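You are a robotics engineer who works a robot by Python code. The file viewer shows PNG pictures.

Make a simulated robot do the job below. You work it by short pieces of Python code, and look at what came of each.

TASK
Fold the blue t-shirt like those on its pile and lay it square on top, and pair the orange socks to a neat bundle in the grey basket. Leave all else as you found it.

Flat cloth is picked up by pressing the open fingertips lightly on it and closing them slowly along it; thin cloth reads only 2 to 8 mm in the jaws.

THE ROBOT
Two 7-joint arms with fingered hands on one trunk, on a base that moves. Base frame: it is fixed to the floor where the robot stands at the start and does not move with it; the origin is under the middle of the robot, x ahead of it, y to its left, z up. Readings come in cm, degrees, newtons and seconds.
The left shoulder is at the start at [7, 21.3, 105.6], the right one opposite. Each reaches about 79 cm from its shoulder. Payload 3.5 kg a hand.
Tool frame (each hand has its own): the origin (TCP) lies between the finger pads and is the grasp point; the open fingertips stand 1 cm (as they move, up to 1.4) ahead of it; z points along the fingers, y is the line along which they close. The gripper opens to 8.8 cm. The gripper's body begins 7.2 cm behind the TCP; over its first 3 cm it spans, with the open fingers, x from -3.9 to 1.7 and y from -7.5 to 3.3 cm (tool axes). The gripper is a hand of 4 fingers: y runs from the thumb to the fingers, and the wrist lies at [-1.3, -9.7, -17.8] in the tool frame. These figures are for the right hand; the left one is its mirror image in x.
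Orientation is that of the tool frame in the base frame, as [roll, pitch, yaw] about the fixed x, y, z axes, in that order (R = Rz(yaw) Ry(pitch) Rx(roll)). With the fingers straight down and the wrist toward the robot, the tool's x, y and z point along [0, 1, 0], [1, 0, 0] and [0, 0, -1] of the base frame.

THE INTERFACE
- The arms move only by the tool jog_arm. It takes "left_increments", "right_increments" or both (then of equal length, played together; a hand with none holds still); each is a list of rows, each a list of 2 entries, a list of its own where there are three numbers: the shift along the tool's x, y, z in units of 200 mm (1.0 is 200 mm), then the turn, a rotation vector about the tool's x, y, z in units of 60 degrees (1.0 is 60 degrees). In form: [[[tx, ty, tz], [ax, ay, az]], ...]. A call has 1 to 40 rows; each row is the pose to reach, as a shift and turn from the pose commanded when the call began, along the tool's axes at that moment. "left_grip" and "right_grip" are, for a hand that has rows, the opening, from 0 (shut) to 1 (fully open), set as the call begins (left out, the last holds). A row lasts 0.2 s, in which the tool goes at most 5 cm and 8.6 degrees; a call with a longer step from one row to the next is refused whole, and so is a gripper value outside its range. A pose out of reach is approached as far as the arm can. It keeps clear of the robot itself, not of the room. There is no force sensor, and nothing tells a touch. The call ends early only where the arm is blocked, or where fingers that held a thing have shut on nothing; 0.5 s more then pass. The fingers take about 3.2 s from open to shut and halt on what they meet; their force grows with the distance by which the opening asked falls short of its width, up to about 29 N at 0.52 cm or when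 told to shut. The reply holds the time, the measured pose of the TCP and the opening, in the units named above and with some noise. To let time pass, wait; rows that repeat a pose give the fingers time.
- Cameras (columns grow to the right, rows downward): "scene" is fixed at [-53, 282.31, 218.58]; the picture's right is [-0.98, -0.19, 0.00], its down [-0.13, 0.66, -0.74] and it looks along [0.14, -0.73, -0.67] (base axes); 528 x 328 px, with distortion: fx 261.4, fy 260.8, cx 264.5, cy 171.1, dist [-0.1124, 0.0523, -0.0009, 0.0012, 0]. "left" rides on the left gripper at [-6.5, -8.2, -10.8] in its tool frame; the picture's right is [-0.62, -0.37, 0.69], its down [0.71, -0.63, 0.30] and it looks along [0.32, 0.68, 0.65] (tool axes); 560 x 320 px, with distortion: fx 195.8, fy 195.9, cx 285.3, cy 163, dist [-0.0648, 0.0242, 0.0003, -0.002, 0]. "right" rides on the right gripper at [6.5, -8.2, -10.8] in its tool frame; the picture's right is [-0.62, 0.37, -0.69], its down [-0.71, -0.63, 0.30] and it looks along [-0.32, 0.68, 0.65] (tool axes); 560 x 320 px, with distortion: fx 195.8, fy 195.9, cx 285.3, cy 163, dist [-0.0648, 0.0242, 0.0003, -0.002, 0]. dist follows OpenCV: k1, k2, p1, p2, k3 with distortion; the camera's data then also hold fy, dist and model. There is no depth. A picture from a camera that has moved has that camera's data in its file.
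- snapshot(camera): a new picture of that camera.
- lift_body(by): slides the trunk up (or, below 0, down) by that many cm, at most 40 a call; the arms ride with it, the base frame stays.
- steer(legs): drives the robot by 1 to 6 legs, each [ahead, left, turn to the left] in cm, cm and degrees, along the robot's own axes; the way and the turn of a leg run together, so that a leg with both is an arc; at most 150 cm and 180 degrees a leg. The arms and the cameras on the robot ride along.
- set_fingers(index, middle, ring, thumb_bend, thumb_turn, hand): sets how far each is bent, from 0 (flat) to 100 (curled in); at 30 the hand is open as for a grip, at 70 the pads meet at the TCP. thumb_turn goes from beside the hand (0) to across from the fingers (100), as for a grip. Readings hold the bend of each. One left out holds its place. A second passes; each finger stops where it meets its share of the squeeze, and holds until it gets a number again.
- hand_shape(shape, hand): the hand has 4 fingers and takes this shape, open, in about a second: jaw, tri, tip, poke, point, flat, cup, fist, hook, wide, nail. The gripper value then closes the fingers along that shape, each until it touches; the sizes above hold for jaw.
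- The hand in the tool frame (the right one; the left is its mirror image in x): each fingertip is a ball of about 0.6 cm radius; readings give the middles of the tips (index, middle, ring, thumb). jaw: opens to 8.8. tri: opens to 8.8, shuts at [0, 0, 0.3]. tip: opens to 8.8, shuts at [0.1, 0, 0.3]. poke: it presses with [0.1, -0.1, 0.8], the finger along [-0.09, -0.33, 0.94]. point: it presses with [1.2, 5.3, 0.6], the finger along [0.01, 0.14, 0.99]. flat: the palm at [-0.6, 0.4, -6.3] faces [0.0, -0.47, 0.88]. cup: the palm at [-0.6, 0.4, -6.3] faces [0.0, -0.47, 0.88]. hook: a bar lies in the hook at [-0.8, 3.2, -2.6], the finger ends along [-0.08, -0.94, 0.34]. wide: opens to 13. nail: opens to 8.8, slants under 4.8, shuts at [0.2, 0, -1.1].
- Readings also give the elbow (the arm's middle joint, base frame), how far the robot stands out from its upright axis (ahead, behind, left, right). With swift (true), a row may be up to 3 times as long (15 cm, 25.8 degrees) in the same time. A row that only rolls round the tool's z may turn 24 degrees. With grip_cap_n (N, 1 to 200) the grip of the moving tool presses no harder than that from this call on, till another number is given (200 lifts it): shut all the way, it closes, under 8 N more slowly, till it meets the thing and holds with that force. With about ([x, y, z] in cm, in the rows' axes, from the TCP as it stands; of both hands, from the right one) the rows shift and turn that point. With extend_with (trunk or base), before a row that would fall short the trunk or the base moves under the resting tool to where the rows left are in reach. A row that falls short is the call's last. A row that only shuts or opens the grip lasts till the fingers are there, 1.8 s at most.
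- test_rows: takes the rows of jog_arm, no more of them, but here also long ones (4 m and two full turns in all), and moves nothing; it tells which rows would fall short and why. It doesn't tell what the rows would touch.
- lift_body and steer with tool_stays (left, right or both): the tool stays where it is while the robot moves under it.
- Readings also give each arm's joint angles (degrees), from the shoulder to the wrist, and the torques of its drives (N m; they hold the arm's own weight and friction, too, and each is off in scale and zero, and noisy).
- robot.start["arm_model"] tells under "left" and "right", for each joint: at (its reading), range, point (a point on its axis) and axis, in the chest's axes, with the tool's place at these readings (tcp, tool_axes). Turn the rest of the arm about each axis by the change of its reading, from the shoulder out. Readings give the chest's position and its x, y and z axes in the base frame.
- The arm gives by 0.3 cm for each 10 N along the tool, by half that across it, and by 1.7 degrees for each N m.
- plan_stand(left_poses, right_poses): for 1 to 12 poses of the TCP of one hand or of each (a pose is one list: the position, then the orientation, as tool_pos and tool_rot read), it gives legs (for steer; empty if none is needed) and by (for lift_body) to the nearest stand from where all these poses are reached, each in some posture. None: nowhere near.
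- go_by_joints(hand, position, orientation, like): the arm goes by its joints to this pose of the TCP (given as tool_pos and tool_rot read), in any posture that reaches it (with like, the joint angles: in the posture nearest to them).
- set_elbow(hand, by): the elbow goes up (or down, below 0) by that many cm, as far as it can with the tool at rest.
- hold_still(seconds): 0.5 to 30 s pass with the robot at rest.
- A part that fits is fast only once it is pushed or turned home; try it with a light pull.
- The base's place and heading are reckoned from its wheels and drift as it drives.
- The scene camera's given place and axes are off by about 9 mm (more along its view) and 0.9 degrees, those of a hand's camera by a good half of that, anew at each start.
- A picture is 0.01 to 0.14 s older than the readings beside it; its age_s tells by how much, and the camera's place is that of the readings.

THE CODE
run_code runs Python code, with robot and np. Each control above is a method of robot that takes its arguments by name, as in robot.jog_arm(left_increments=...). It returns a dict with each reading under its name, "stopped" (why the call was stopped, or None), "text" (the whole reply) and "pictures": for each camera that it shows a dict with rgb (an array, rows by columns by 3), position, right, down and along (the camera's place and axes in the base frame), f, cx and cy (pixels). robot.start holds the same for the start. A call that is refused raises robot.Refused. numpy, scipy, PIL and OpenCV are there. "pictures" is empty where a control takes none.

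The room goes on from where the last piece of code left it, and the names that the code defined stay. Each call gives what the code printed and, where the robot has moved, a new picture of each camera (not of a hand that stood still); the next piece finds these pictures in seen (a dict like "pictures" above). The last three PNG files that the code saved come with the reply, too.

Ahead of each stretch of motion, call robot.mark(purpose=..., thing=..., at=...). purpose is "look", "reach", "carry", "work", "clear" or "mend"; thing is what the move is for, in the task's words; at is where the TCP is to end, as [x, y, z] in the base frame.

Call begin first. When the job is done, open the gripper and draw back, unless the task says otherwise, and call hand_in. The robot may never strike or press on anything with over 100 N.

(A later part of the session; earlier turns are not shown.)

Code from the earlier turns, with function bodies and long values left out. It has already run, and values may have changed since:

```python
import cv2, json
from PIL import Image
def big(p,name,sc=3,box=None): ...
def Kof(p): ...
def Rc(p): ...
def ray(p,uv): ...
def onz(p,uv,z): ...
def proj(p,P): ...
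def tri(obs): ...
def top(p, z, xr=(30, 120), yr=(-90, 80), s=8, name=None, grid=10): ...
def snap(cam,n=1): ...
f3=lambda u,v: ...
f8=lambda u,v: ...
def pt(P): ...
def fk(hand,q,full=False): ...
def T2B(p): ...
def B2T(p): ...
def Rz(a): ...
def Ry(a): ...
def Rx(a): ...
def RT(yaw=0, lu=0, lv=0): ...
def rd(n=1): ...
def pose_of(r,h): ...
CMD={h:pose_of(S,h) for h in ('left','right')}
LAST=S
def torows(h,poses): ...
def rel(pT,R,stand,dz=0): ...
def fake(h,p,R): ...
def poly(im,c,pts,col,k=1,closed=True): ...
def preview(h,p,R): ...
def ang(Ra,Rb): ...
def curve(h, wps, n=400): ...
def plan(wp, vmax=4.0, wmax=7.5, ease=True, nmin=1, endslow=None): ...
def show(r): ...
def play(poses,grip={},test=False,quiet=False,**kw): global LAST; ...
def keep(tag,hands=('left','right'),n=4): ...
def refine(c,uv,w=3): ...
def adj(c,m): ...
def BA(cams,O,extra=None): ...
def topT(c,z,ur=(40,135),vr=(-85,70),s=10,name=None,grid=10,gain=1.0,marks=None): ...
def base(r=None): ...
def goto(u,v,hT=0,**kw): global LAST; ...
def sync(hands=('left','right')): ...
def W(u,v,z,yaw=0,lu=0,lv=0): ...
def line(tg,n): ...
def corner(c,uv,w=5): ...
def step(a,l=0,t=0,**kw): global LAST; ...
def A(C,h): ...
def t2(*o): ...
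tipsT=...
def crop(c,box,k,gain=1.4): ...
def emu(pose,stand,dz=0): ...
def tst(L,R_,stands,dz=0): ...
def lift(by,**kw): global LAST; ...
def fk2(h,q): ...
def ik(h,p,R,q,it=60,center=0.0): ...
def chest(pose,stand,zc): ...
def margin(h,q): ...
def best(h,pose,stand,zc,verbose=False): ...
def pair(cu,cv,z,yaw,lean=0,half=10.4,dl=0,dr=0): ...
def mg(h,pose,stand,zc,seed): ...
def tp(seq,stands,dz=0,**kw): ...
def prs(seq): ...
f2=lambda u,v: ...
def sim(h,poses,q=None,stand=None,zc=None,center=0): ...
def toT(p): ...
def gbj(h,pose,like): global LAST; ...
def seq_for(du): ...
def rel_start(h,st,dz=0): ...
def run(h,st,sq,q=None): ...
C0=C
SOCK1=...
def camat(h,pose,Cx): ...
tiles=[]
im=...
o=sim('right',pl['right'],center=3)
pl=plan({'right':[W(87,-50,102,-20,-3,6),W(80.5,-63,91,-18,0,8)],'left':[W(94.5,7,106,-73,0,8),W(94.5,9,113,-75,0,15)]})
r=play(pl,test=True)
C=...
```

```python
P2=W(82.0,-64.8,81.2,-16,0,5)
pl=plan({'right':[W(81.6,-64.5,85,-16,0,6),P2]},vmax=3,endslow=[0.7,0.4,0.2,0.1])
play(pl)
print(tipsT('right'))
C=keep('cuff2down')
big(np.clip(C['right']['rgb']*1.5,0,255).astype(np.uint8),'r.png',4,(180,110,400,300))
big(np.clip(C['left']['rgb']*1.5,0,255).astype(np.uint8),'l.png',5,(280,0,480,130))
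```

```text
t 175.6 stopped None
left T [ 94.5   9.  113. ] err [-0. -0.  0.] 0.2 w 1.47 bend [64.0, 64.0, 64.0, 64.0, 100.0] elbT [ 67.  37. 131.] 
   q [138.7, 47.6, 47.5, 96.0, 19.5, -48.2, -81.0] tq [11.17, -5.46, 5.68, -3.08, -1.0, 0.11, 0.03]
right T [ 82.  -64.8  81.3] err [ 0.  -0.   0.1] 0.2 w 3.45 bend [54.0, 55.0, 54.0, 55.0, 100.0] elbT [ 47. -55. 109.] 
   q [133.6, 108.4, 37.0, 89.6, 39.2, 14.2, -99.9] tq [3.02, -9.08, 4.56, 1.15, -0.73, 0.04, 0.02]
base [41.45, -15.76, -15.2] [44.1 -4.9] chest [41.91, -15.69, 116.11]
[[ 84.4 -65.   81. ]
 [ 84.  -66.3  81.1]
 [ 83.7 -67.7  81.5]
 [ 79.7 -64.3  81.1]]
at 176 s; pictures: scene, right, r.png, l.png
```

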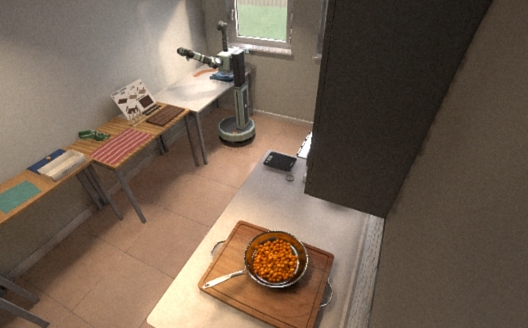

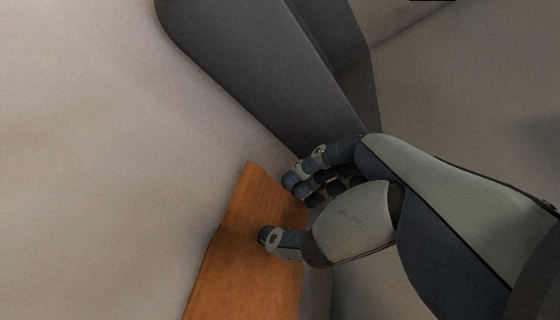

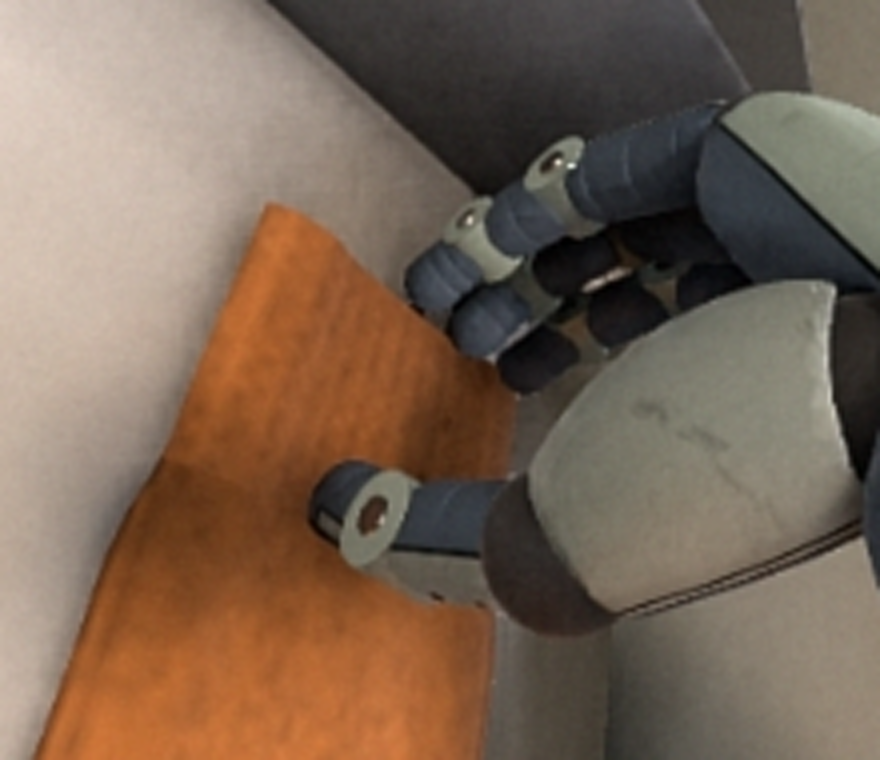

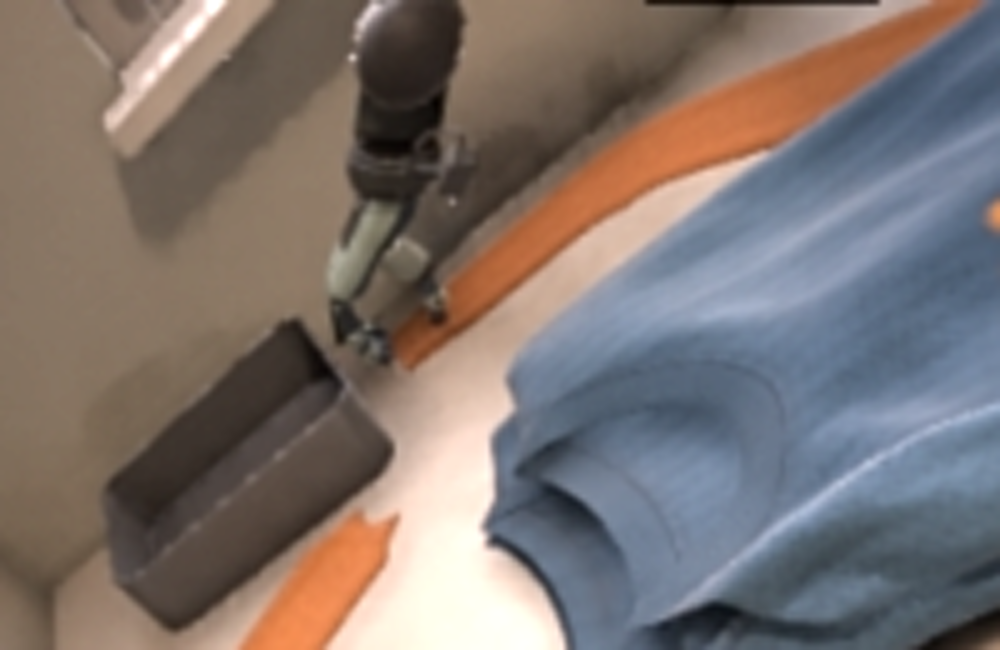

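```python
P2b=W(82.0,-64.8,81.1,-16,0,5)
play(line({'right':P2b},[0.5,1,1,1,1,1,1,1]),grip={'right':0.0})
C=keep('cuff2shut',('right',))
big(np.clip(C['right']['rgb']*1.5,0,255).astype(np.uint8),'r0.png',4,(180,110,400,300))
wp=[W(81,-63.8,87,-16,0,7),W(79.5,-60,100,-15,-5,10),W(81,-53,115,-5,-20,10),W(85,-49,126,15,-28,3),W(92,-47,130,32,-30,-5)]
pl=plan({'right':wp});play(pl,test=True)
o=sim('right',pl['right'],center=3);print(np.array([x[2] for x in o]).round(0).T);print(np.array([x[0] for x in o]).round(0).T)
```

```text
t 179.4 stopped None
left T [ 94.5   9.  113. ] err [ 0. -0.  0.] 0.2 w 1.47 bend [64.0, 64.0, 64.0, 64.0, 100.0] elbT [ 67.  37. 131.] 
   q [138.7, 47.5, 47.5, 95.9, 19.5, -48.3, -81.0] tq [11.77, -4.92, 5.83, -2.91, -0.99, 0.12, 0.07]
right T [ 82.  -64.8  81.4] err [ 0.1 -0.   0.3] 0.2 w 0.0 bend [70.0, 71.0, 72.0, 70.0, 100.0] elbT [ 47. -55. 109.] 
   q [133.6, 108.4, 37.0, 89.6, 39.1, 14.3, -99.9] tq [2.05, -8.3, 4.16, 1.24, -0.5, 0.0, -0.02]
base [41.45, -15.76, -15.2] [44.1 -4.9] chest [41.9, -15.67, 116.1]
17 rows: right hand would fall short: row 14, 15, 16, 17 (row 14: joint 2, 3 at its end (1 is at the shoulder); short by 1.4 cm and 2.0 degrees; another posture of the arm reaches the last pose; with extend_with the robot looks for a place from which the rows are in reach)
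[[ 46.  46.  45.  44.  44.  44.  44.  44.  44.  45.  46.  48.  51.  54.  56.  57.  58.]
 [-55. -55. -55. -54. -55. -55. -55. -55. -55. -55. -55. -56. -56. -55. -55. -54. -53.]
 [110. 110. 110. 110. 111. 111. 112. 113. 114. 115. 116. 118. 119. 121. 123. 124. 125.]]
[[ 133.  130.  129.  128.  127.  126.  124.  122.  119.  116.  112.  108.  112.  126.  134.  136.  137.]
 [ 108.  109.  111.  112.  112.  111.  111.  109.  107.  105.  102.   97.   90.   84.   78.   74.   72.]
 [  39.   47.   57.   65.   73.   81.   90.   97.  105.  114.  122.  131.  133.  121.  109.  104.  100.]
 [  91.   95.  101.  106.  110.  115.  118.  122.  123.  124.  121.  116.  109.   99.   89.   81.   77.]
 [  41.   47.   56.   64.   71.   76.   80.   83.   84.   84.   84.   84.   84.   84.   84.   84.   82.]
 [  16.   18.   21.   22.   22.   20.   17.   14.   10.    6.    2.   -2.   -4.   -7.  -12.  -15.  -18.]
 [ -98.  -98.  -95.  -91.  -86.  -82.  -79.  -75.  -73.  -73.  -75.  -78.  -83.  -91.  -99. -105. -108.]]
at 180 s; pictures: scene, right, r0.png
```

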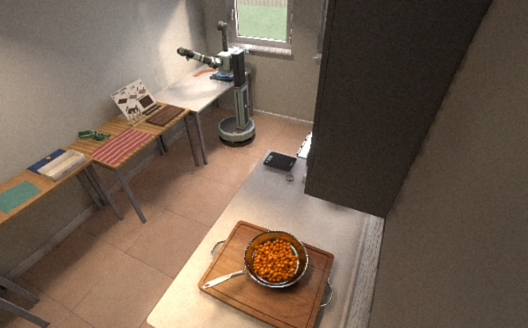

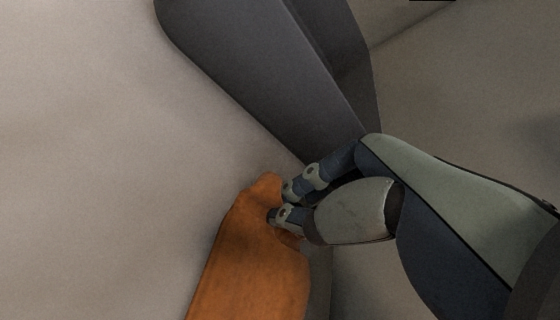

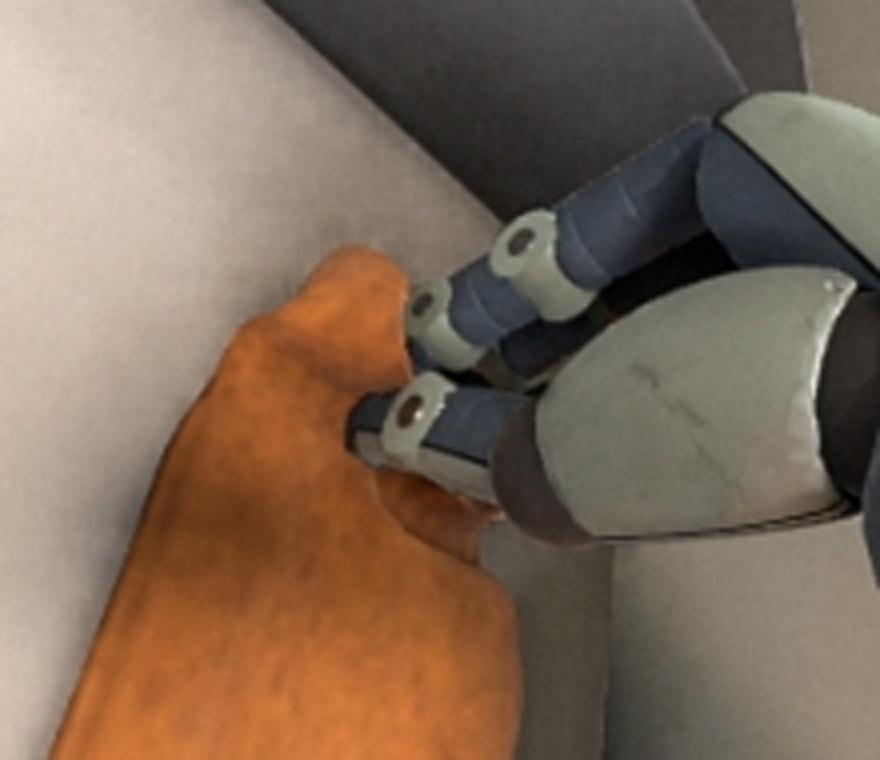

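```python
V={
'a':[W(81,-63.5,87,-16,0,7),W(80.5,-58,99,-15,-12,8),W(85,-51,113,-5,-30,3),W(90,-48,124,12,-42,-3),W(96,-46,129,28,-42,-10)],
'b':[W(81,-63.5,87,-16,0,7),W(81,-57,98,-15,-10,5),W(87,-49,110,0,-25,-5),W(93,-46,122,20,-35,-12),W(98,-45,129,35,-38,-18)],
'c':[W(81,-63.5,87,-16,0,7),W(81,-57,98,-20,-15,10),W(87,-50,110,-20,-35,15),W(93,-47,122,-5,-48,10),W(98,-45,129,20,-50,-5)],
}
for k,wp in V.items():
    pl=plan({'right':wp});print(k);r=play(pl,test=True)
    o=sim('right',pl['right'],center=3);print(np.array([x[2] for x in o]).round(0).T[1:]);print(np.array([x[0] for x in o]).round(0).T[[0,1,2,4]])
```

```text
a
16 rows: every row is in reach
[[-55. -55. -54. -54. -54. -54. -54. -54. -55. -55. -55. -56. -56. -56. -55. -55.]
 [110. 110. 110. 109. 109. 109. 109. 110. 111. 112. 113. 114. 116. 118. 120. 121.]]
[[133. 130. 129. 128. 128. 128. 127. 127. 127. 128. 129. 129. 130. 129. 129. 129.]
 [108. 110. 112. 114. 116. 117. 117. 115. 112. 109. 106. 102.  97.  90.  84.  82.]
 [ 39.  48.  57.  65.  72.  79.  84.  88.  92.  94.  96.  97.  98.  98.  97.  97.]
 [ 41.  48.  56.  62.  65.  68.  69.  69.  68.  66.  63.  60.  58.  56.  55.  55.]]
b
17 rows: every row is in reach
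[[-55. -55. -54. -54. -54. -54. -54. -54. -55. -55. -56. -56. -56. -56. -55. -55. -54.]
 [110. 110. 110. 110. 109. 110. 110. 111. 112. 113. 114. 115. 116. 118. 120. 122. 123.]]
[[133. 130. 129. 128. 128. 128. 128. 128. 128. 129. 129. 130. 131. 131. 131. 131. 131.]
 [108. 109. 111. 113. 114. 115. 114. 112. 109. 106. 103.  99.  95.  90.  84.  79.  76.]
 [ 39.  47.  56.  63.  70.  75.  80.  83.  84.  85.  87.  88.  89.  90.  90.  90.  90.]
 [ 41.  47.  55.  61.  66.  69.  69.  68.  66.  63.  61.  59.  57.  55.  53.  52.  52.]]
c
17 rows: every row is in reach
[[-55. -55. -54. -54. -53. -53. -53. -53. -54. -55. -55. -55. -56. -56. -56. -55. -55.]
 [110. 110. 110. 109. 108. 108. 108. 109. 110. 111. 112. 113. 114. 116. 118. 119. 120.]]
[[133. 130. 129. 128. 128. 128. 128. 128. 129. 129. 130. 131. 132. 133. 133. 133. 133.]
 [108. 109. 112. 115. 118. 120. 120. 118. 114. 111. 107. 104. 100.  96.  91.  86.  84.]
 [ 39.  47.  56.  63.  68.  73.  76.  77.  78.  79.  80.  82.  83.  84.  85.  86.  86.]
 [ 41.  47.  55.  59.  61.  61.  60.  59.  57.  54.  52.  50.  47.  45.  43.  42.  41.]]
at 180 s; pictures: scene
```

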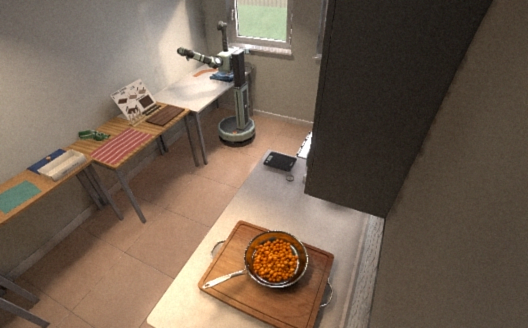

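```python
wp=[W(81,-63.5,87,-16,0,7),W(81,-57,98,-15,-10,5),W(86,-50,110,0,-25,-5),W(92,-46,122,22,-35,-12),W(96,-44.5,128,40,-36,-20)]
pl=plan({'right':wp},vmax=3.2,wmax=7,endslow=[0.8,0.6,0.4,0.2])
lay=[W(100,-44,120+9,45,-30,-18),W(106,-38,107+9,60,-15,-12),W(110,-26,92+9,70,-8,-10),W(110,-16,82.5+9,74,-2,-6),W(110,-15,81.3+9,65,0,0)]
r=play({'right':pl['right']+lay},test=True)
if 'every row' in r['text']:
    robot.mark(purpose='carry',thing='orange sock',at=[float(x) for x in T2B([110,-16.5,82.5])])
    play(pl)
    C=keep('hang2')
    big(C['right'],'r.png',2);big(np.clip(C['left']['rgb']*1.3,0,255).astype(np.uint8),'l.png',4,(200,0,480,220))
```

```text
26 rows: every row is in reach
t 184.8 stopped None
left T [ 94.5   9.  113. ] err [ 0.1 -0.  -0. ] 0.2 w 1.47 bend [64.0, 64.0, 64.0, 64.0, 100.0] elbT [ 67.  37. 131.] 
   q [138.9, 47.6, 47.5, 96.0, 19.6, -48.3, -80.9] tq [11.48, -5.34, 5.8, -2.77, -0.98, 0.12, 0.06]
right T [ 96.  -44.5 128. ] err [ 0.  -0.1 -0. ] 0.5 w 0.0 bend [70.0, 72.0, 72.0, 70.0, 100.0] elbT [ 56. -55. 122.] 
   q [139.3, 80.2, 82.8, 87.1, 53.0, -26.8, -95.5] tq [6.62, -8.33, 4.88, 0.34, -1.55, 0.12, 0.01]
base [41.45, -15.76, -15.2] [44.1 -4.9] chest [42.01, -15.75, 116.05]
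at 187 s; pictures: scene, right, r.png, l.png
```

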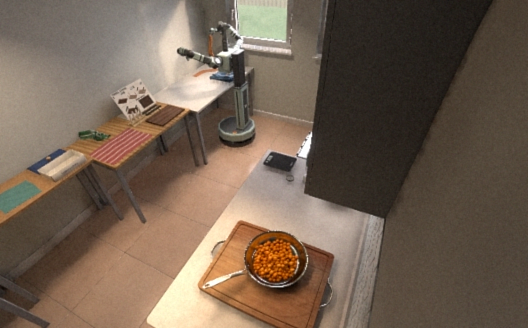

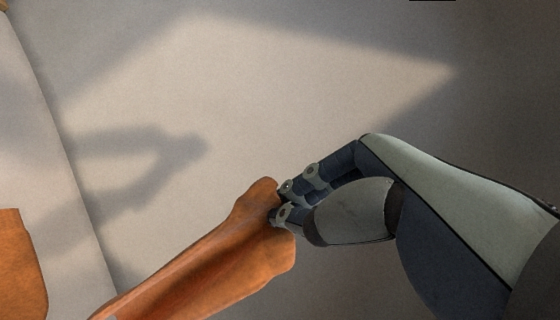

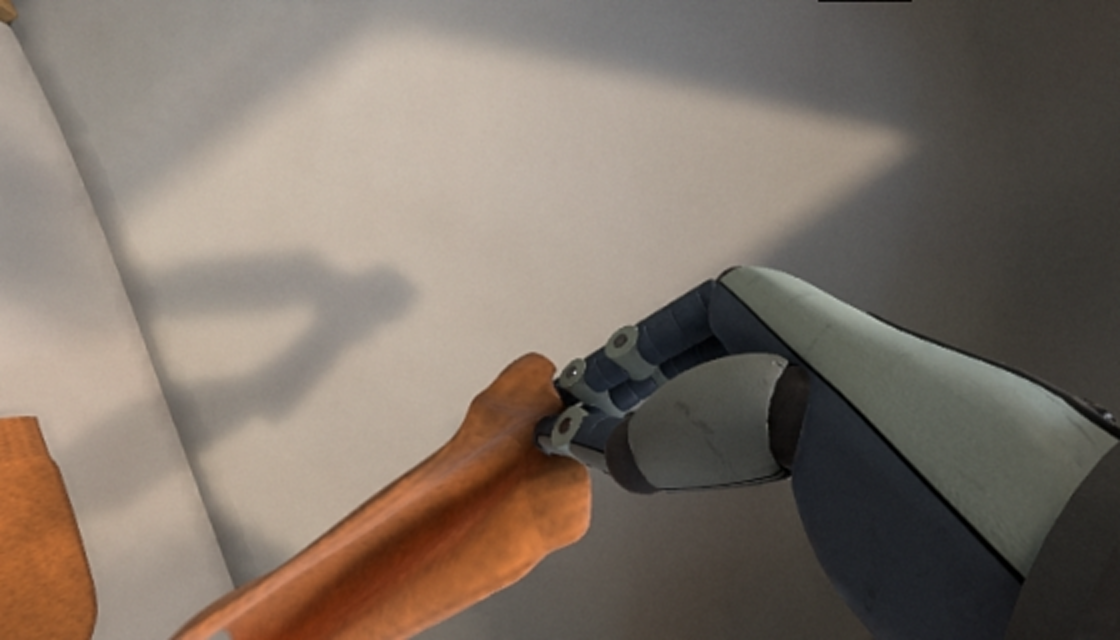

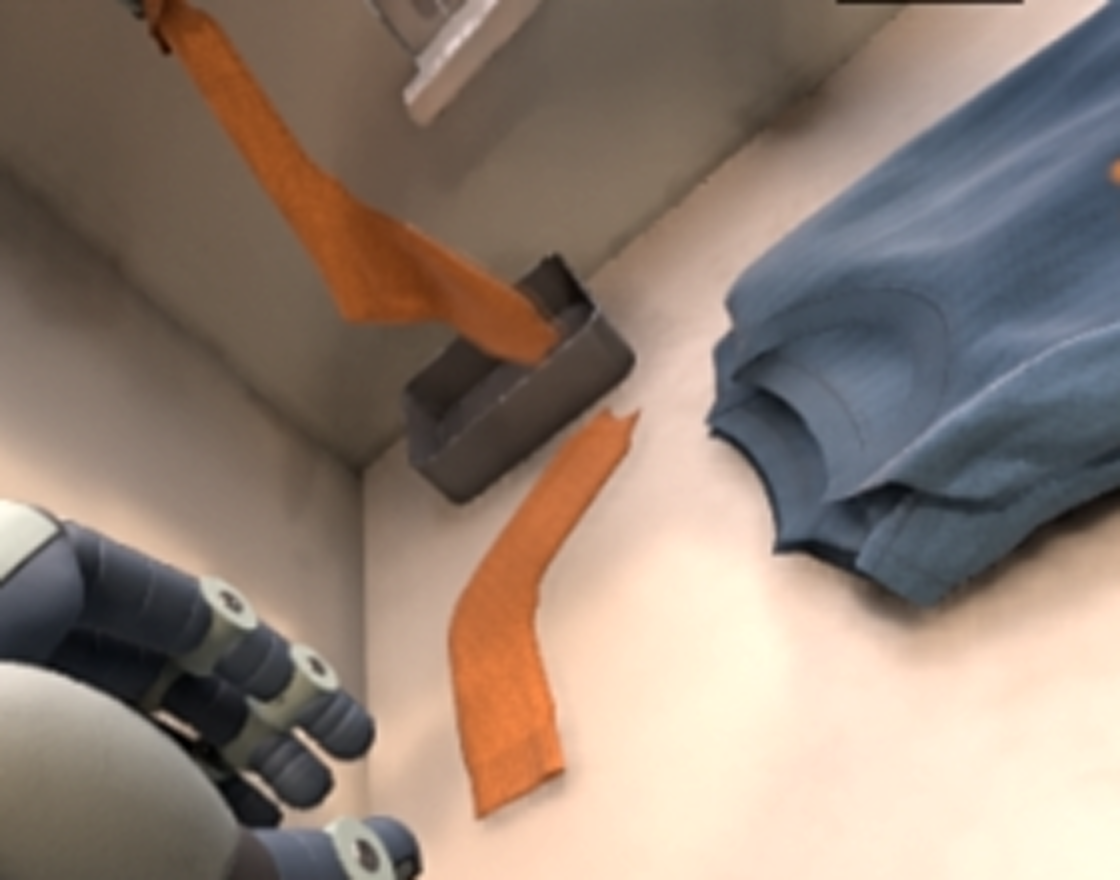

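```python
S=snap('scene',8);C=keep('hang2b')
def over(cam,name,sc,box,lines,gain=1.0):
    im=cv2.resize(np.ascontiguousarray(np.clip(cam['rgb'][box[1]:box[3],box[0]:box[2]]*gain,0,255).astype(np.uint8)),None,fx=sc,fy=sc,interpolation=cv2.INTER_CUBIC)
    for L,col in lines:
        P=(proj(cam,T2B(np.array(L,float)))+0.5-box[:2])*sc
        cv2.polylines(im,[P.astype(np.int32)],False,col,1)
        for p in P: cv2.circle(im,(int(p[0]),int(p[1])),2,col,-1)
    Image.fromarray(im).save(name)
tp=B2T(pose_of(LAST,'right')[0])
pl_=[(tp[0],tp[1],z) for z in (128,120,110,100,90,80.5)]
s1=[(*p,80.7) for p in SOCK1]+[(*SOCK1[0],80.7)]
over(S,'s.png',14,np.array([185,22,245,88]),[(pl_,(0,255,0)),(s1,(0,0,255))])
over(A(C,'left'),'l.png',5,np.array([220,0,400,220]),[(pl_,(0,255,0)),(s1,(0,0,255))],1.3)
over(A(C,'right'),'r.png',3,np.array([0,120,360,320]),[(pl_,(0,255,0)),(s1,(0,0,255))],1.2)
print(B2T(A(C,'left')['position']),B2T(A(C,'right')['position']))
```

```text
[ 86.   17.9 121.7] [ 81.4 -45.3 130.5]
at 187 s; pictures: s.png, l.png, r.png
```

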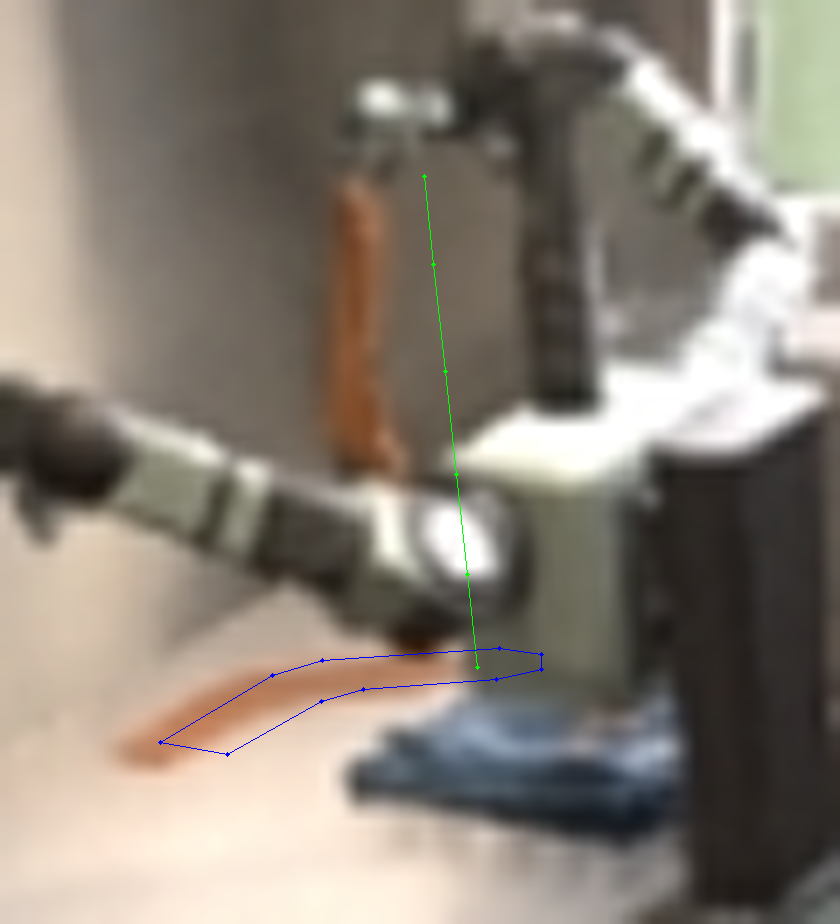

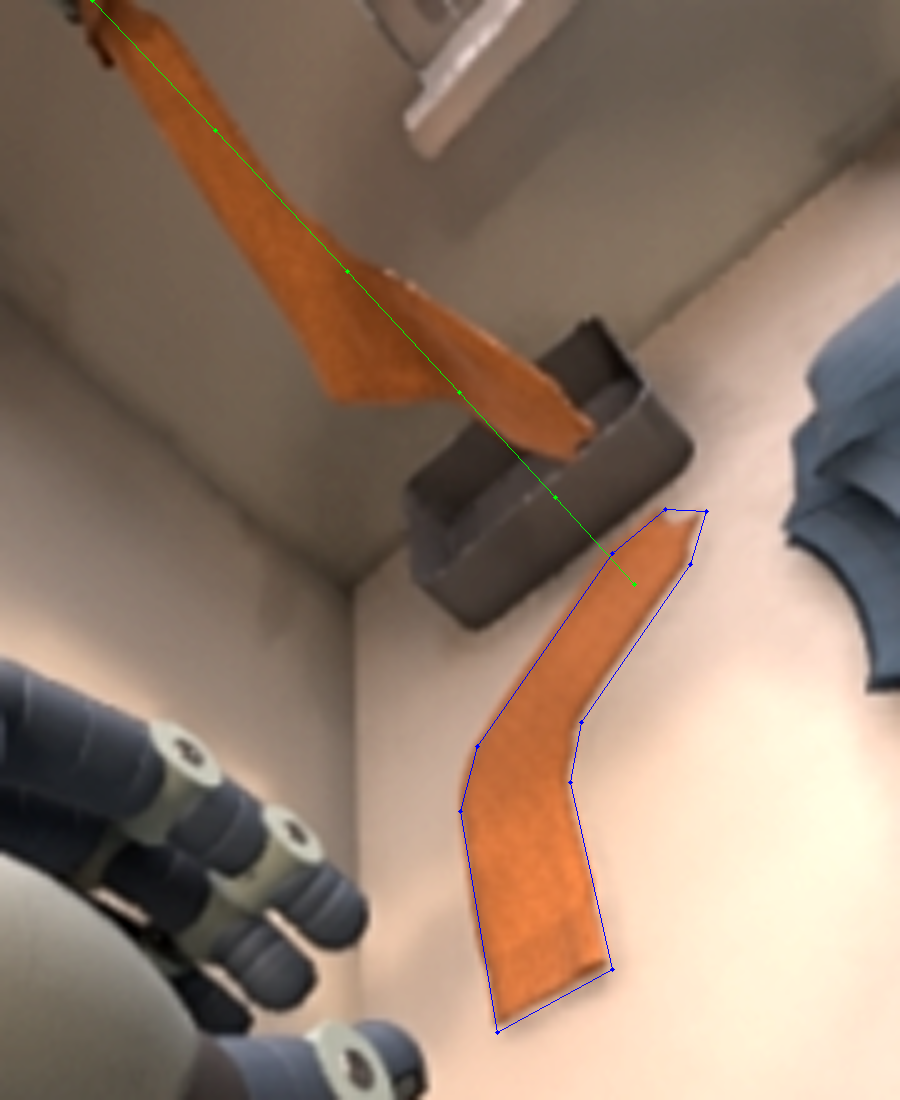

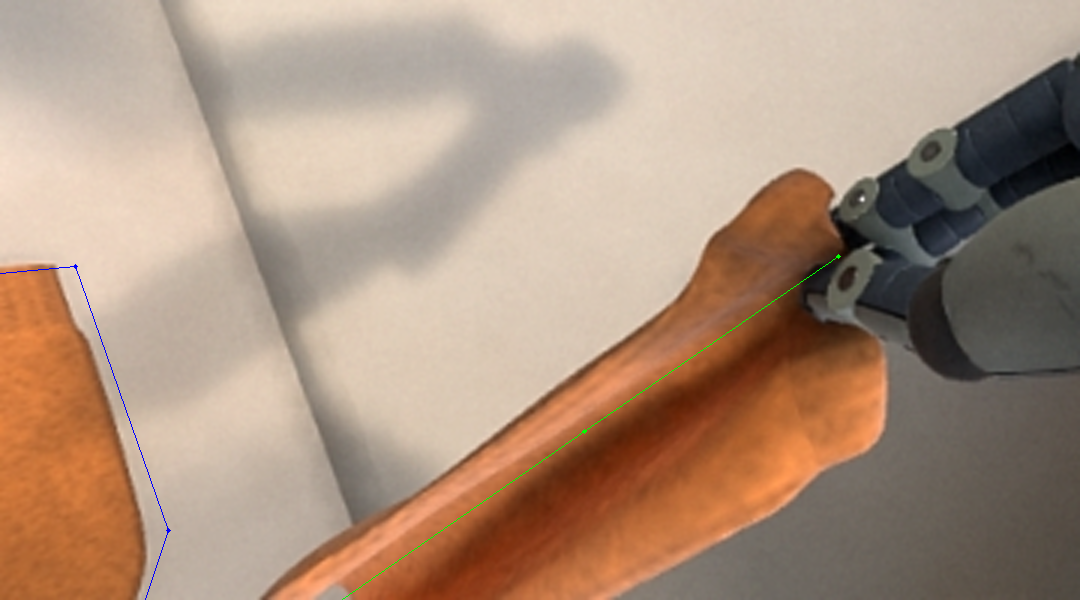

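```python
cl=A(C,'left')
def pix(x,y,sc,box): return (box[0]+x/sc-0.5,box[1]+y/sc-0.5)
for nm,l,s in [('toe',(585,445),(420+62,652-3)),('heel',(335,400),(340+62,470-3))]:
    X,e=tri([(cl,pix(*l,5,(220,0))),(S,pix(*s,14,(185,22)))]);print(nm,B2T(X),e)
    d=ray(cl,pix(*l,5,(220,0)));o=np.array(cl['position']);oT=B2T(o);dT=B2T(o+d)-oT
    for v in (-38,-42,-46,-50): 
        q=oT+dT*(v-oT[1])/dT[1];print('   ',q,np.linalg.norm(q-tp).round(1))
```

```text
toe [ 92.7 -43.2  87.6] [array([ 7.1, 10.3]), array([ 0.6, -3. ])]
    [ 91.8 -38.   94.7] 34.2
    [ 92.2 -42.   92.8] 35.5
    [ 92.6 -46.   90.9] 37.3
    [ 93.  -50.   88.9] 39.6
heel [100.7 -41.8 103.6] [array([6.7, 4.4]), array([-0.4, -1.9])]
    [100.2 -38.  107. ] 22.4
    [101.2 -42.  105.9] 22.8
    [102.2 -46.  104.8] 24.0
    [103.3 -50.  103.8] 25.8
at 187 s; pictures: none, as the robot has not moved
```

```python
for cand,dz in [((95.5,-45,119,42,-20,-10),8),((95.5,-45,119,42,-12,-8),8),((95.5,-45,119,42,-12,-8),5),((95.5,-45,119,42,-20,0),8),((95.5,-45,119,42,-25,5),8)]:
    c=camat('right',W(*cand),C)
    print(cand,dz,proj(c,T2B(np.array([[91,-47.8,80.7],[92,-44,83],[100,-41,80.7]]))).round(0).tolist(),B2T(c['position']))
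    cc=list(cand);cc[2]+=dz
    play(plan({'right':[W(*cc)]}),test=True)
```

```text
(95.5, -45, 119, 42, -20, -10) 8 [[-27.0, 371.0], [14.0, 314.0], [97.0, 264.0]] [ 82.2 -46.4 125.5]
5 rows: every row is in reach
(95.5, -45, 119, 42, -12, -8) 8 [[63.0, 315.0], [79.0, 280.0], [134.0, 247.0]] [ 83.2 -46.4 127.3]
6 rows: every row is in reach
(95.5, -45, 119, 42, -12, -8) 5 [[63.0, 315.0], [79.0, 280.0], [134.0, 247.0]] [ 83.2 -46.4 127.3]
6 rows: every row is in reach
(95.5, -45, 119, 42, -20, 0) 8 [[-10.0, 297.0], [22.0, 257.0], [97.0, 224.0]] [ 82.2 -45.3 125.7]
6 rows: every row is in reach
(95.5, -45, 119, 42, -25, 5) 8 [[-79.0, 285.0], [-26.0, 238.0], [72.0, 207.0]] [ 81.6 -44.8 124.5]
6 rows: every row is in reach
at 187 s; pictures: scene
```

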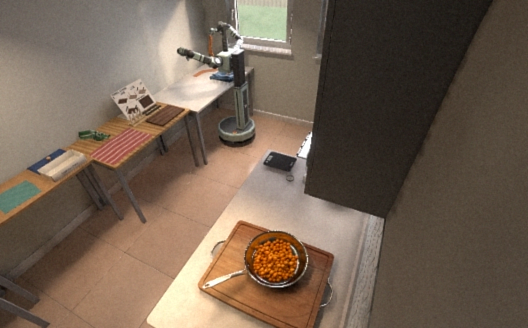

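```python
lift(-8)
wp=[W(95.5,-45,119,45,-12,-7)]
pl=plan({'right':wp},wmax=6.5)
lay=[W(101,-41,110,50,-8,-8),W(108,-34,99,62,-5,-8),W(110,-25,90,72,-4,-8),W(110,-16,82.5,74,-2,-6),W(110,-15,81.3,65,0,0)]
r=play({'right':pl['right']+lay},test=True)
if 'every row' in r['text']:
    play(pl)
    C=keep('hang2c');tp=B2T(pose_of(LAST,'right')[0])
    pl_=[(tp[0],tp[1],z) for z in (tp[2],110,100,90,80.5)]
    over(A(C,'left'),'l.png',5,np.array([220,0,400,220]),[(pl_,(0,255,0)),(s1,(0,0,255))],1.3)
    over(A(C,'right'),'r.png',3,np.array([0,60,360,320]),[(pl_,(0,255,0)),(s1,(0,0,255))],1.2)
```

```text
t 189.0 stopped None
left T [ 94.4   8.9 105.1] err [0. 0. 0.] 0.0 w 1.47 bend [64.0, 64.0, 64.0, 64.0, 100.0] elbT [ 67.  37. 123.] 
   q [138.7, 47.8, 47.9, 96.2, 20.1, -48.2, -81.2] tq [11.23, -5.63, 5.85, -3.08, -1.07, 0.21, 0.08]
right T [ 96.  -44.5 120. ] err [0. 0. 0.] 0.0 w 0.0 bend [70.0, 72.0, 72.0, 70.0, 100.0] elbT [ 56. -55. 114.] 
   q [139.7, 80.0, 82.2, 86.5, 53.1, -27.6, -95.9] tq [7.55, -8.44, 4.91, 0.43, -1.37, 0.14, 0.04]
base [41.45, -15.76, -15.2] [44.1 -4.9] chest [41.95, -15.73, 108.17]
12 rows: every row is in reach
t 191.2 stopped None
left T [ 94.5   9.  105. ] err [ 0.1  0.  -0.1] 0.1 w 1.47 bend [64.0, 64.0, 64.0, 64.0, 100.0] elbT [ 67.  37. 123.] 
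   q [138.8, 47.8, 47.9, 96.2, 20.1, -48.2, -81.1] tq [11.43, -4.7, 5.87, -2.86, -1.02, 0.1, 0.02]
right T [ 95.5 -45.  119. ] err [ 0. -0. -0.] 0.4 w 0.0 bend [70.0, 72.0, 72.0, 70.0, 100.0] elbT [ 63. -45. 127.] 
   q [151.2, 44.9, 45.3, 46.7, 75.7, -61.3, -123.4] tq [9.58, -8.41, 2.92, -1.77, -0.74, -0.27, 0.02]
base [41.45, -15.76, -15.2] [44.1 -4.9] chest [42.02, -15.7, 108.07]
at 192 s; pictures: scene, right, left, l.png, r.png
```

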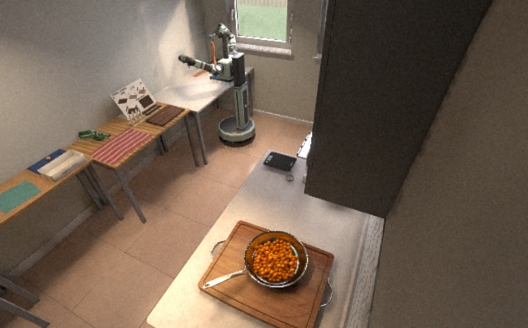

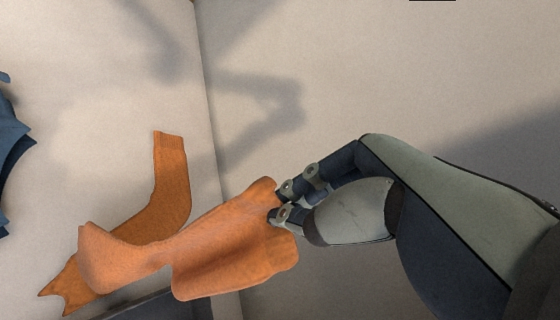

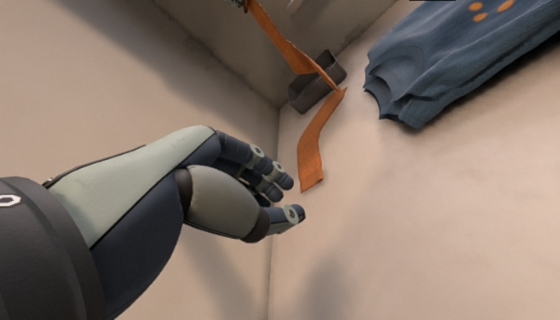

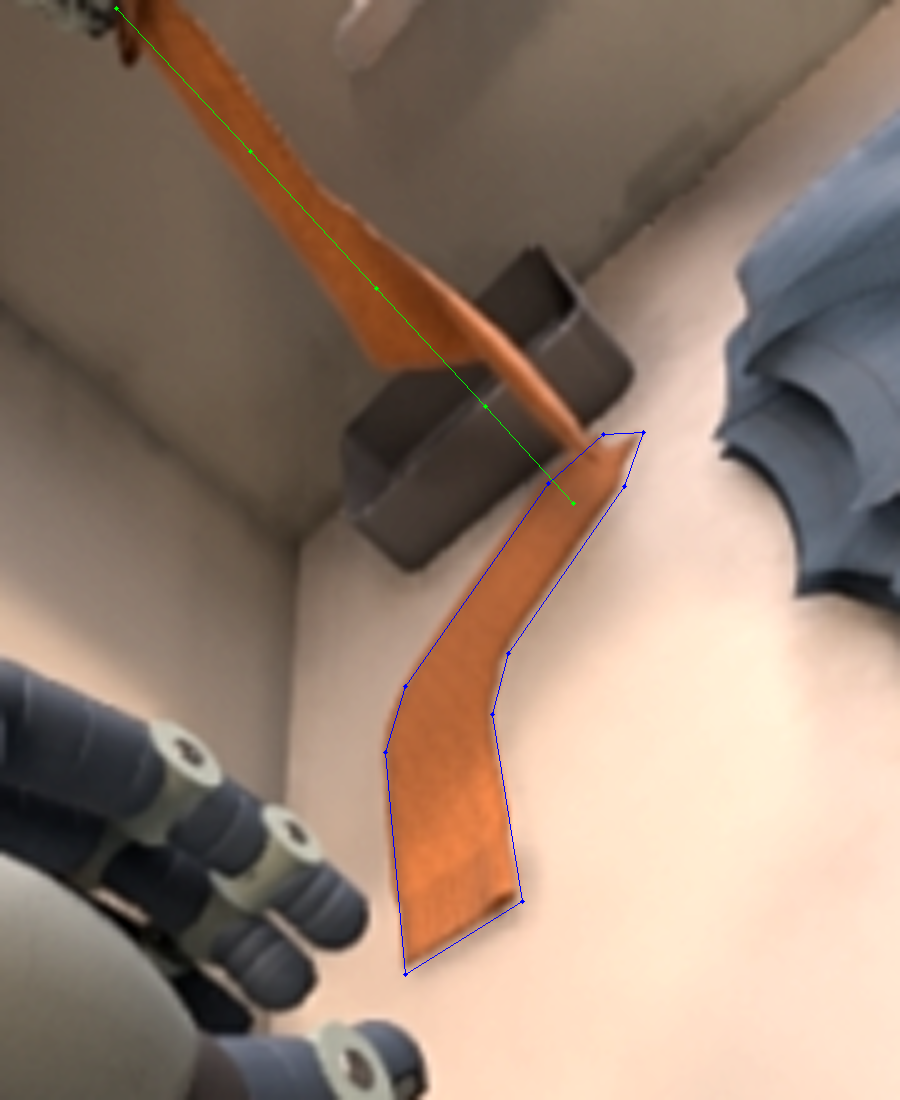

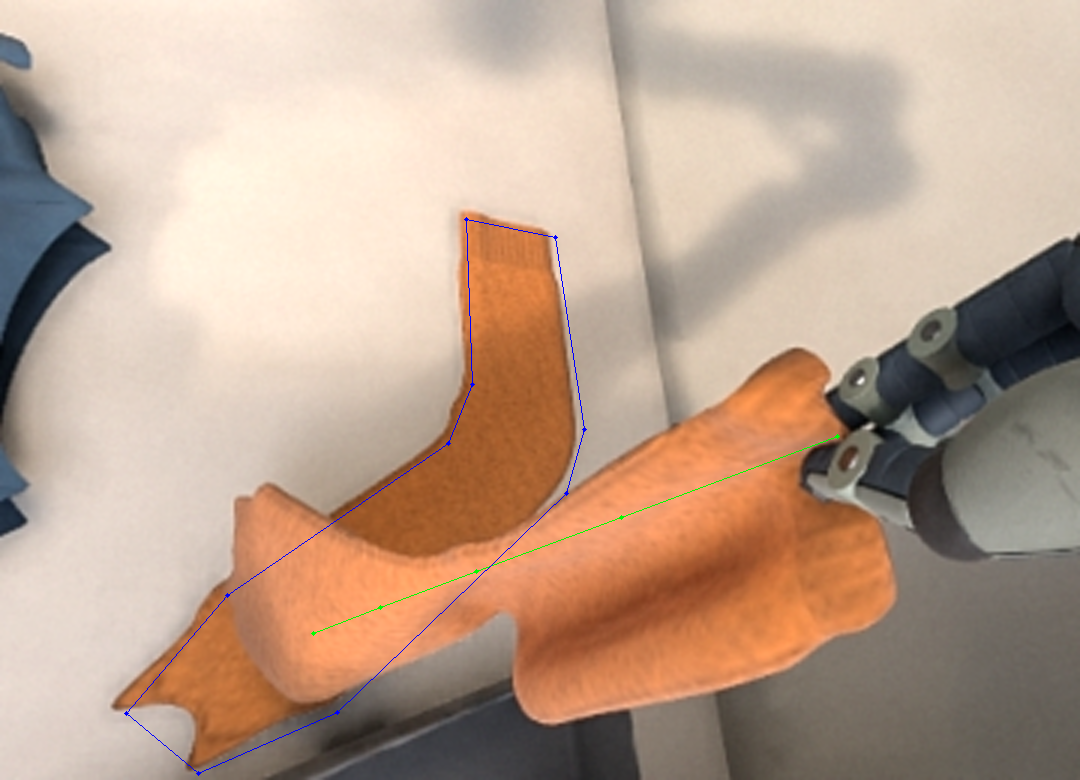

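```python
cl=A(C,'left');cr=A(C,'right')
def tt(l,r,lb=(5,(220,0)),rb=(3,(0,60)),nm=''):
    X,e=tri([(cl,pix(*l,*lb)),(cr,pix(*r,*rb))]);print(nm,B2T(X),e);return B2T(X)
tt((598,460),(255,492),nm='toe');tt((380,365),(530,715),nm='heel');tt((480,360),(505,612),nm='notch');tt((530,420),(300,698),nm='sole')
im=np.clip(C['left']['rgb']*1.5,0,255).astype(np.uint8);big(im,'l.png',12,(280,30,360,110))
S=snap('scene',8);over(S,'s.png',14,np.array([185,22,245,88]),[],1.0)
```

```text
toe [ 91.8 -37.7  85.6] [array([-0.2,  0.1]), array([-0.6,  0.1])]
heel [ 99.7 -51.7  94.8] [array([ 0.3, -0.1]), array([ 0.7, -0.3])]
notch [ 96.6 -46.8  93.1] [array([-8.6,  2.9]), array([-22.8,   6. ])]
sole [ 94.  -48.   85.9] [array([ 1. , -0.6]), array([ 3.7, -1.3])]
at 192 s; pictures: l.png, s.png
```

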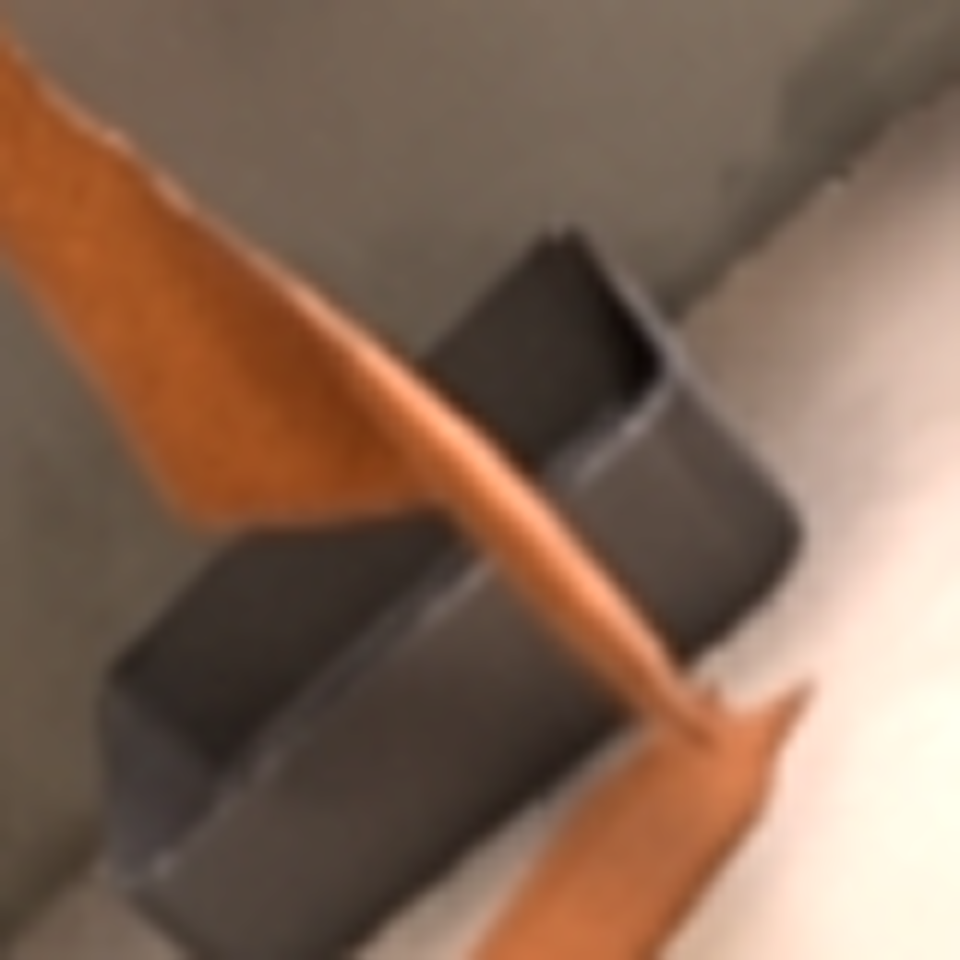

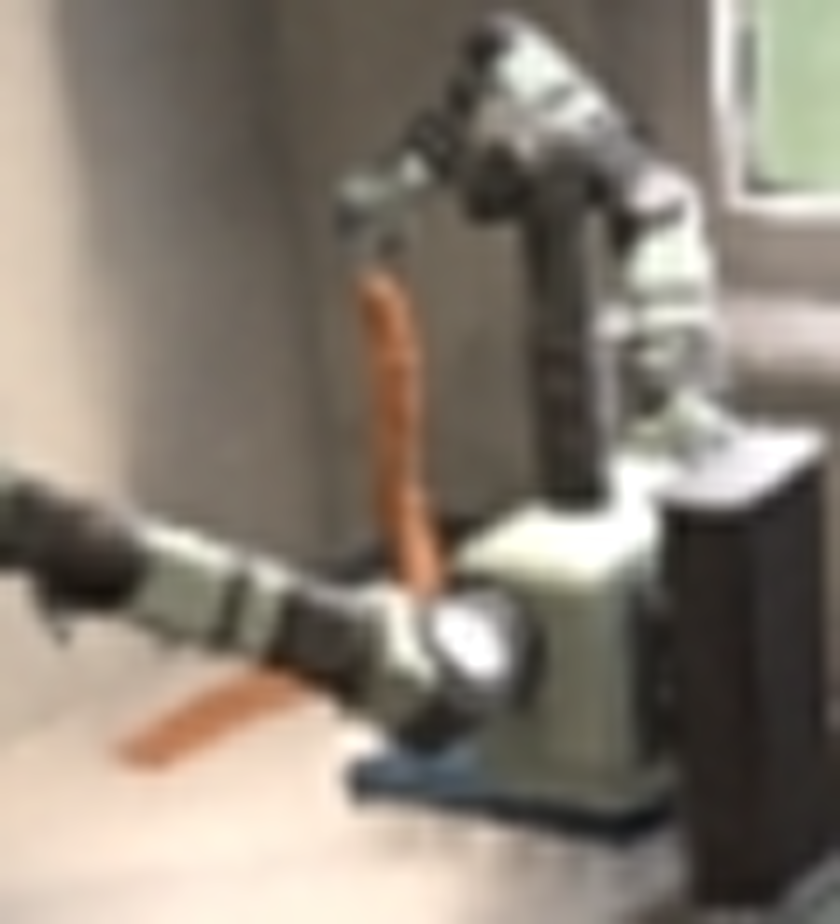

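```python
p0,R0=CMD['right']
for a in (35,45,50):
    tg=(T2B([97.3,-46.3,117.5]),Rz(a)@R0)
    pl=plan({'right':[tg]},wmax=6)
    lay=[W(102,-42,109,85,-4,-12),W(108,-34,99,80,-4,-10),W(110,-25,90,76,-4,-8),W(110,-16,82.5,74,-2,-6),W(110,-15,81.3,65,0,0)]
    r=play({'right':pl['right']+lay},test=True)
    o=sim('right',pl['right'][-1:]+lay,center=3);print(np.array([np.r_[x[0],x[1],x[2]] for x in o]).round(0))
```

```text
13 rows: right hand would fall short: row 6, 7, 8, 9, 10 (row 6: the arm would meet the robot's body; short by 0.2 cm and 3.0 degrees; another posture of the arm reaches the last pose; with extend_with the robot looks for a place from which the rows are in reach)
[[ 119.   34.   41.    2.    1. -115.  -90.    3.   74.  -41.  119.]
 [ 108.   29.   44.    2.    0. -115.  -96.    2.   77.  -39.  114.]
 [  99.   21.   45.    6.    0.  -97.  -93.    1.   79.  -35.  110.]
 [  91.    9.   49.    2.   29.  -83. -116.    0.   80.  -29.  107.]
 [  87.    2.   57.    9.   33.  -65. -116.    0.   80.  -25.  105.]
 [  88.   -1.   62.   10.   45.  -52. -118.    0.   80.  -24.  106.]]
15 rows: right hand would fall short: row 7, 8, 9, 10, 11, 12 (row 7: the arm would meet the robot's body; short by 0.4 cm and 7.0 degrees; another posture of the arm reaches the last pose; with extend_with the robot looks for a place from which the rows are in reach)
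[[ 117.   34.   43.    3.    1. -115.  -96.    7.   74.  -41.  118.]
 [ 108.   29.   44.    2.    0. -115.  -96.    2.   77.  -39.  114.]
 [  99.   21.   45.    6.    0.  -97.  -93.    1.   79.  -35.  110.]
 [  91.    9.   49.    2.   29.  -83. -116.    0.   80.  -29.  107.]
 [  87.    2.   57.    9.   33.  -65. -116.    0.   80.  -25.  105.]
 [  88.   -1.   62.   10.   45.  -52. -118.    0.   80.  -24.  106.]]
16 rows: right hand would fall short: row 7, 8, 9, 10, 11, 12, 13 (row 7: the arm would meet the robot's body; short by 0.3 cm and 6.0 degrees; another posture of the arm reaches the last pose; with extend_with the robot looks for a place from which the rows are in reach)
[[ 117.   34.   44.    4.    1. -115.  -99.    8.   74.  -41.  118.]
 [ 108.   29.   44.    2.    0. -115.  -96.    2.   76.  -39.  114.]
 [  99.   21.   45.    6.    0.  -97.  -93.    1.   79.  -35.  110.]
 [  91.    9.   49.    2.   29.  -83. -116.    0.   80.  -29.  107.]
 [  87.    2.   57.    9.   33.  -65. -116.    0.   80.  -25.  105.]
 [  88.   -1.   62.   10.   45.  -52. -118.    0.   80.  -24.  106.]]
at 192 s; pictures: scene
```

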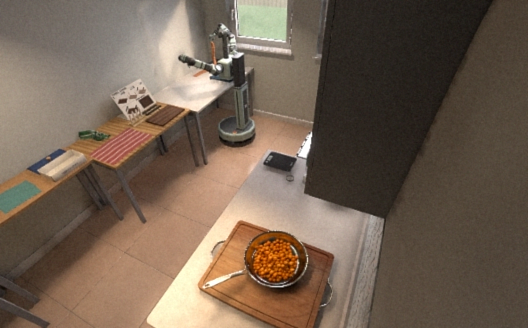

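```python
lay=[W(102,-42,109,80,-16,-15),W(108,-34,99,78,-12,-12),W(110,-25,90,76,-6,-8),W(110,-16,82.5,74,-2,-6),W(110,-15,81.3,65,0,0)]
for cand in [(75,-20,-15),(75,-22,-28),(85,-20,-15),(85,-22,-28),(85,-28,-20),(95,-25,-20),(80,-16,-22)]:
    tg=W(96.8,-46.3,118,*cand)
    pl=plan({'right':[tg]},wmax=6)
    print(cand,'wrist',B2T(tg[0]+tg[1]@np.array([-1.3,-9.7,-17.8])),'toe px',proj(camat('right',tg,C),T2B(np.array([[91,-47.8,80.7],[100,-41,80.7]]))).round(0).tolist())
    r=play({'right':pl['right']+lay},test=True)
```

```text
(75, -20, -15) wrist [ 89.5 -59.9 131.2] toe px [[-108.0, 296.0], [82.0, 241.0]]
12 rows: every row is in reach
(75, -22, -28) wrist [ 89.  -62.4 127.6] toe px [[-933.0, 765.0], [16.0, 310.0]]
13 rows: every row is in reach
(85, -20, -15) wrist [ 91.1 -60.1 131.8] toe px [[-79.0, 251.0], [86.0, 229.0]]
14 rows: every row is in reach
(85, -22, -28) wrist [ 90.5 -62.8 128.1] toe px [[-819.0, 561.0], [10.0, 288.0]]
14 rows: every row is in reach
(85, -28, -20) wrist [ 88.8 -60.9 129.6] toe px [[-488.0, 317.0], [24.0, 233.0]]
14 rows: every row is in reach
(95, -25, -20) wrist [ 91.2 -61.1 130.7] toe px [[-210.0, 227.0], [51.0, 220.0]]
16 rows: every row is in reach
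(80, -16, -22) wrist [ 91.5 -61.7 130.1] toe px [[-155.0, 350.0], [78.0, 271.0]]
13 rows: every row is in reach
at 192 s; pictures: scene
```

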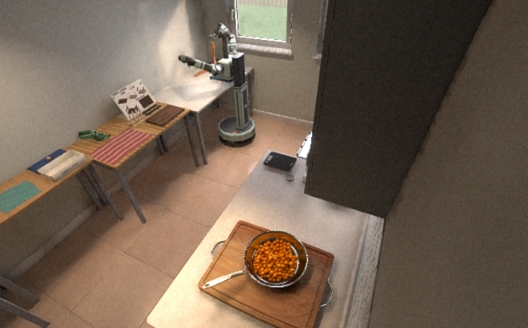

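```python
pl=plan({'right':[W(96.8,-46.3,118,86,-18,-20)]},wmax=5.5,endslow=[0.7,0.45,0.2])
r=play({'right':pl['right']+lay},test=True)
def look2(tag):
    global C,cl,cr,tp
    C=keep(tag);cl=A(C,'left');cr=A(C,'right');tp=B2T(pose_of(LAST,'right')[0])
    pl_=[(tp[0],tp[1],z) for z in (tp[2],110,100,90,80.5) if z<=tp[2]]
    over(cl,'l.png',5,np.array([220,0,400,220]),[(pl_,(0,255,0)),(s1,(0,0,255))],1.3)
    over(cr,'r.png',3,np.array([0,60,360,320]),[(pl_,(0,255,0)),(s1,(0,0,255))],1.2)
if 'every row' in r['text']:
    play(pl);look2('hang2d')
```

```text
15 rows: every row is in reach
t 194.6 stopped None
left T [ 94.5   9.  105. ] err [ 0.1  0.  -0.1] 0.1 w 1.47 bend [64.0, 64.0, 64.0, 64.0, 100.0] elbT [ 67.  37. 123.] 
   q [138.8, 47.8, 48.0, 96.2, 20.1, -48.2, -81.1] tq [11.45, -5.43, 5.75, -3.0, -0.99, 0.11, 0.04]
right T [ 96.9 -46.4 117.9] err [ 0.1 -0.1 -0.1] 0.3 w 0.0 bend [70.0, 72.0, 72.0, 70.0, 100.0] elbT [ 69. -45. 122.] 
   q [133.1, 41.6, 33.7, 23.3, 23.3, -108.9, -119.6] tq [11.87, -7.29, 2.09, -2.72, -0.59, -0.15, -0.01]
base [41.45, -15.76, -15.2] [44.1 -4.9] chest [42.03, -15.74, 108.06]
at 195 s; pictures: scene, right, l.png, r.png
```

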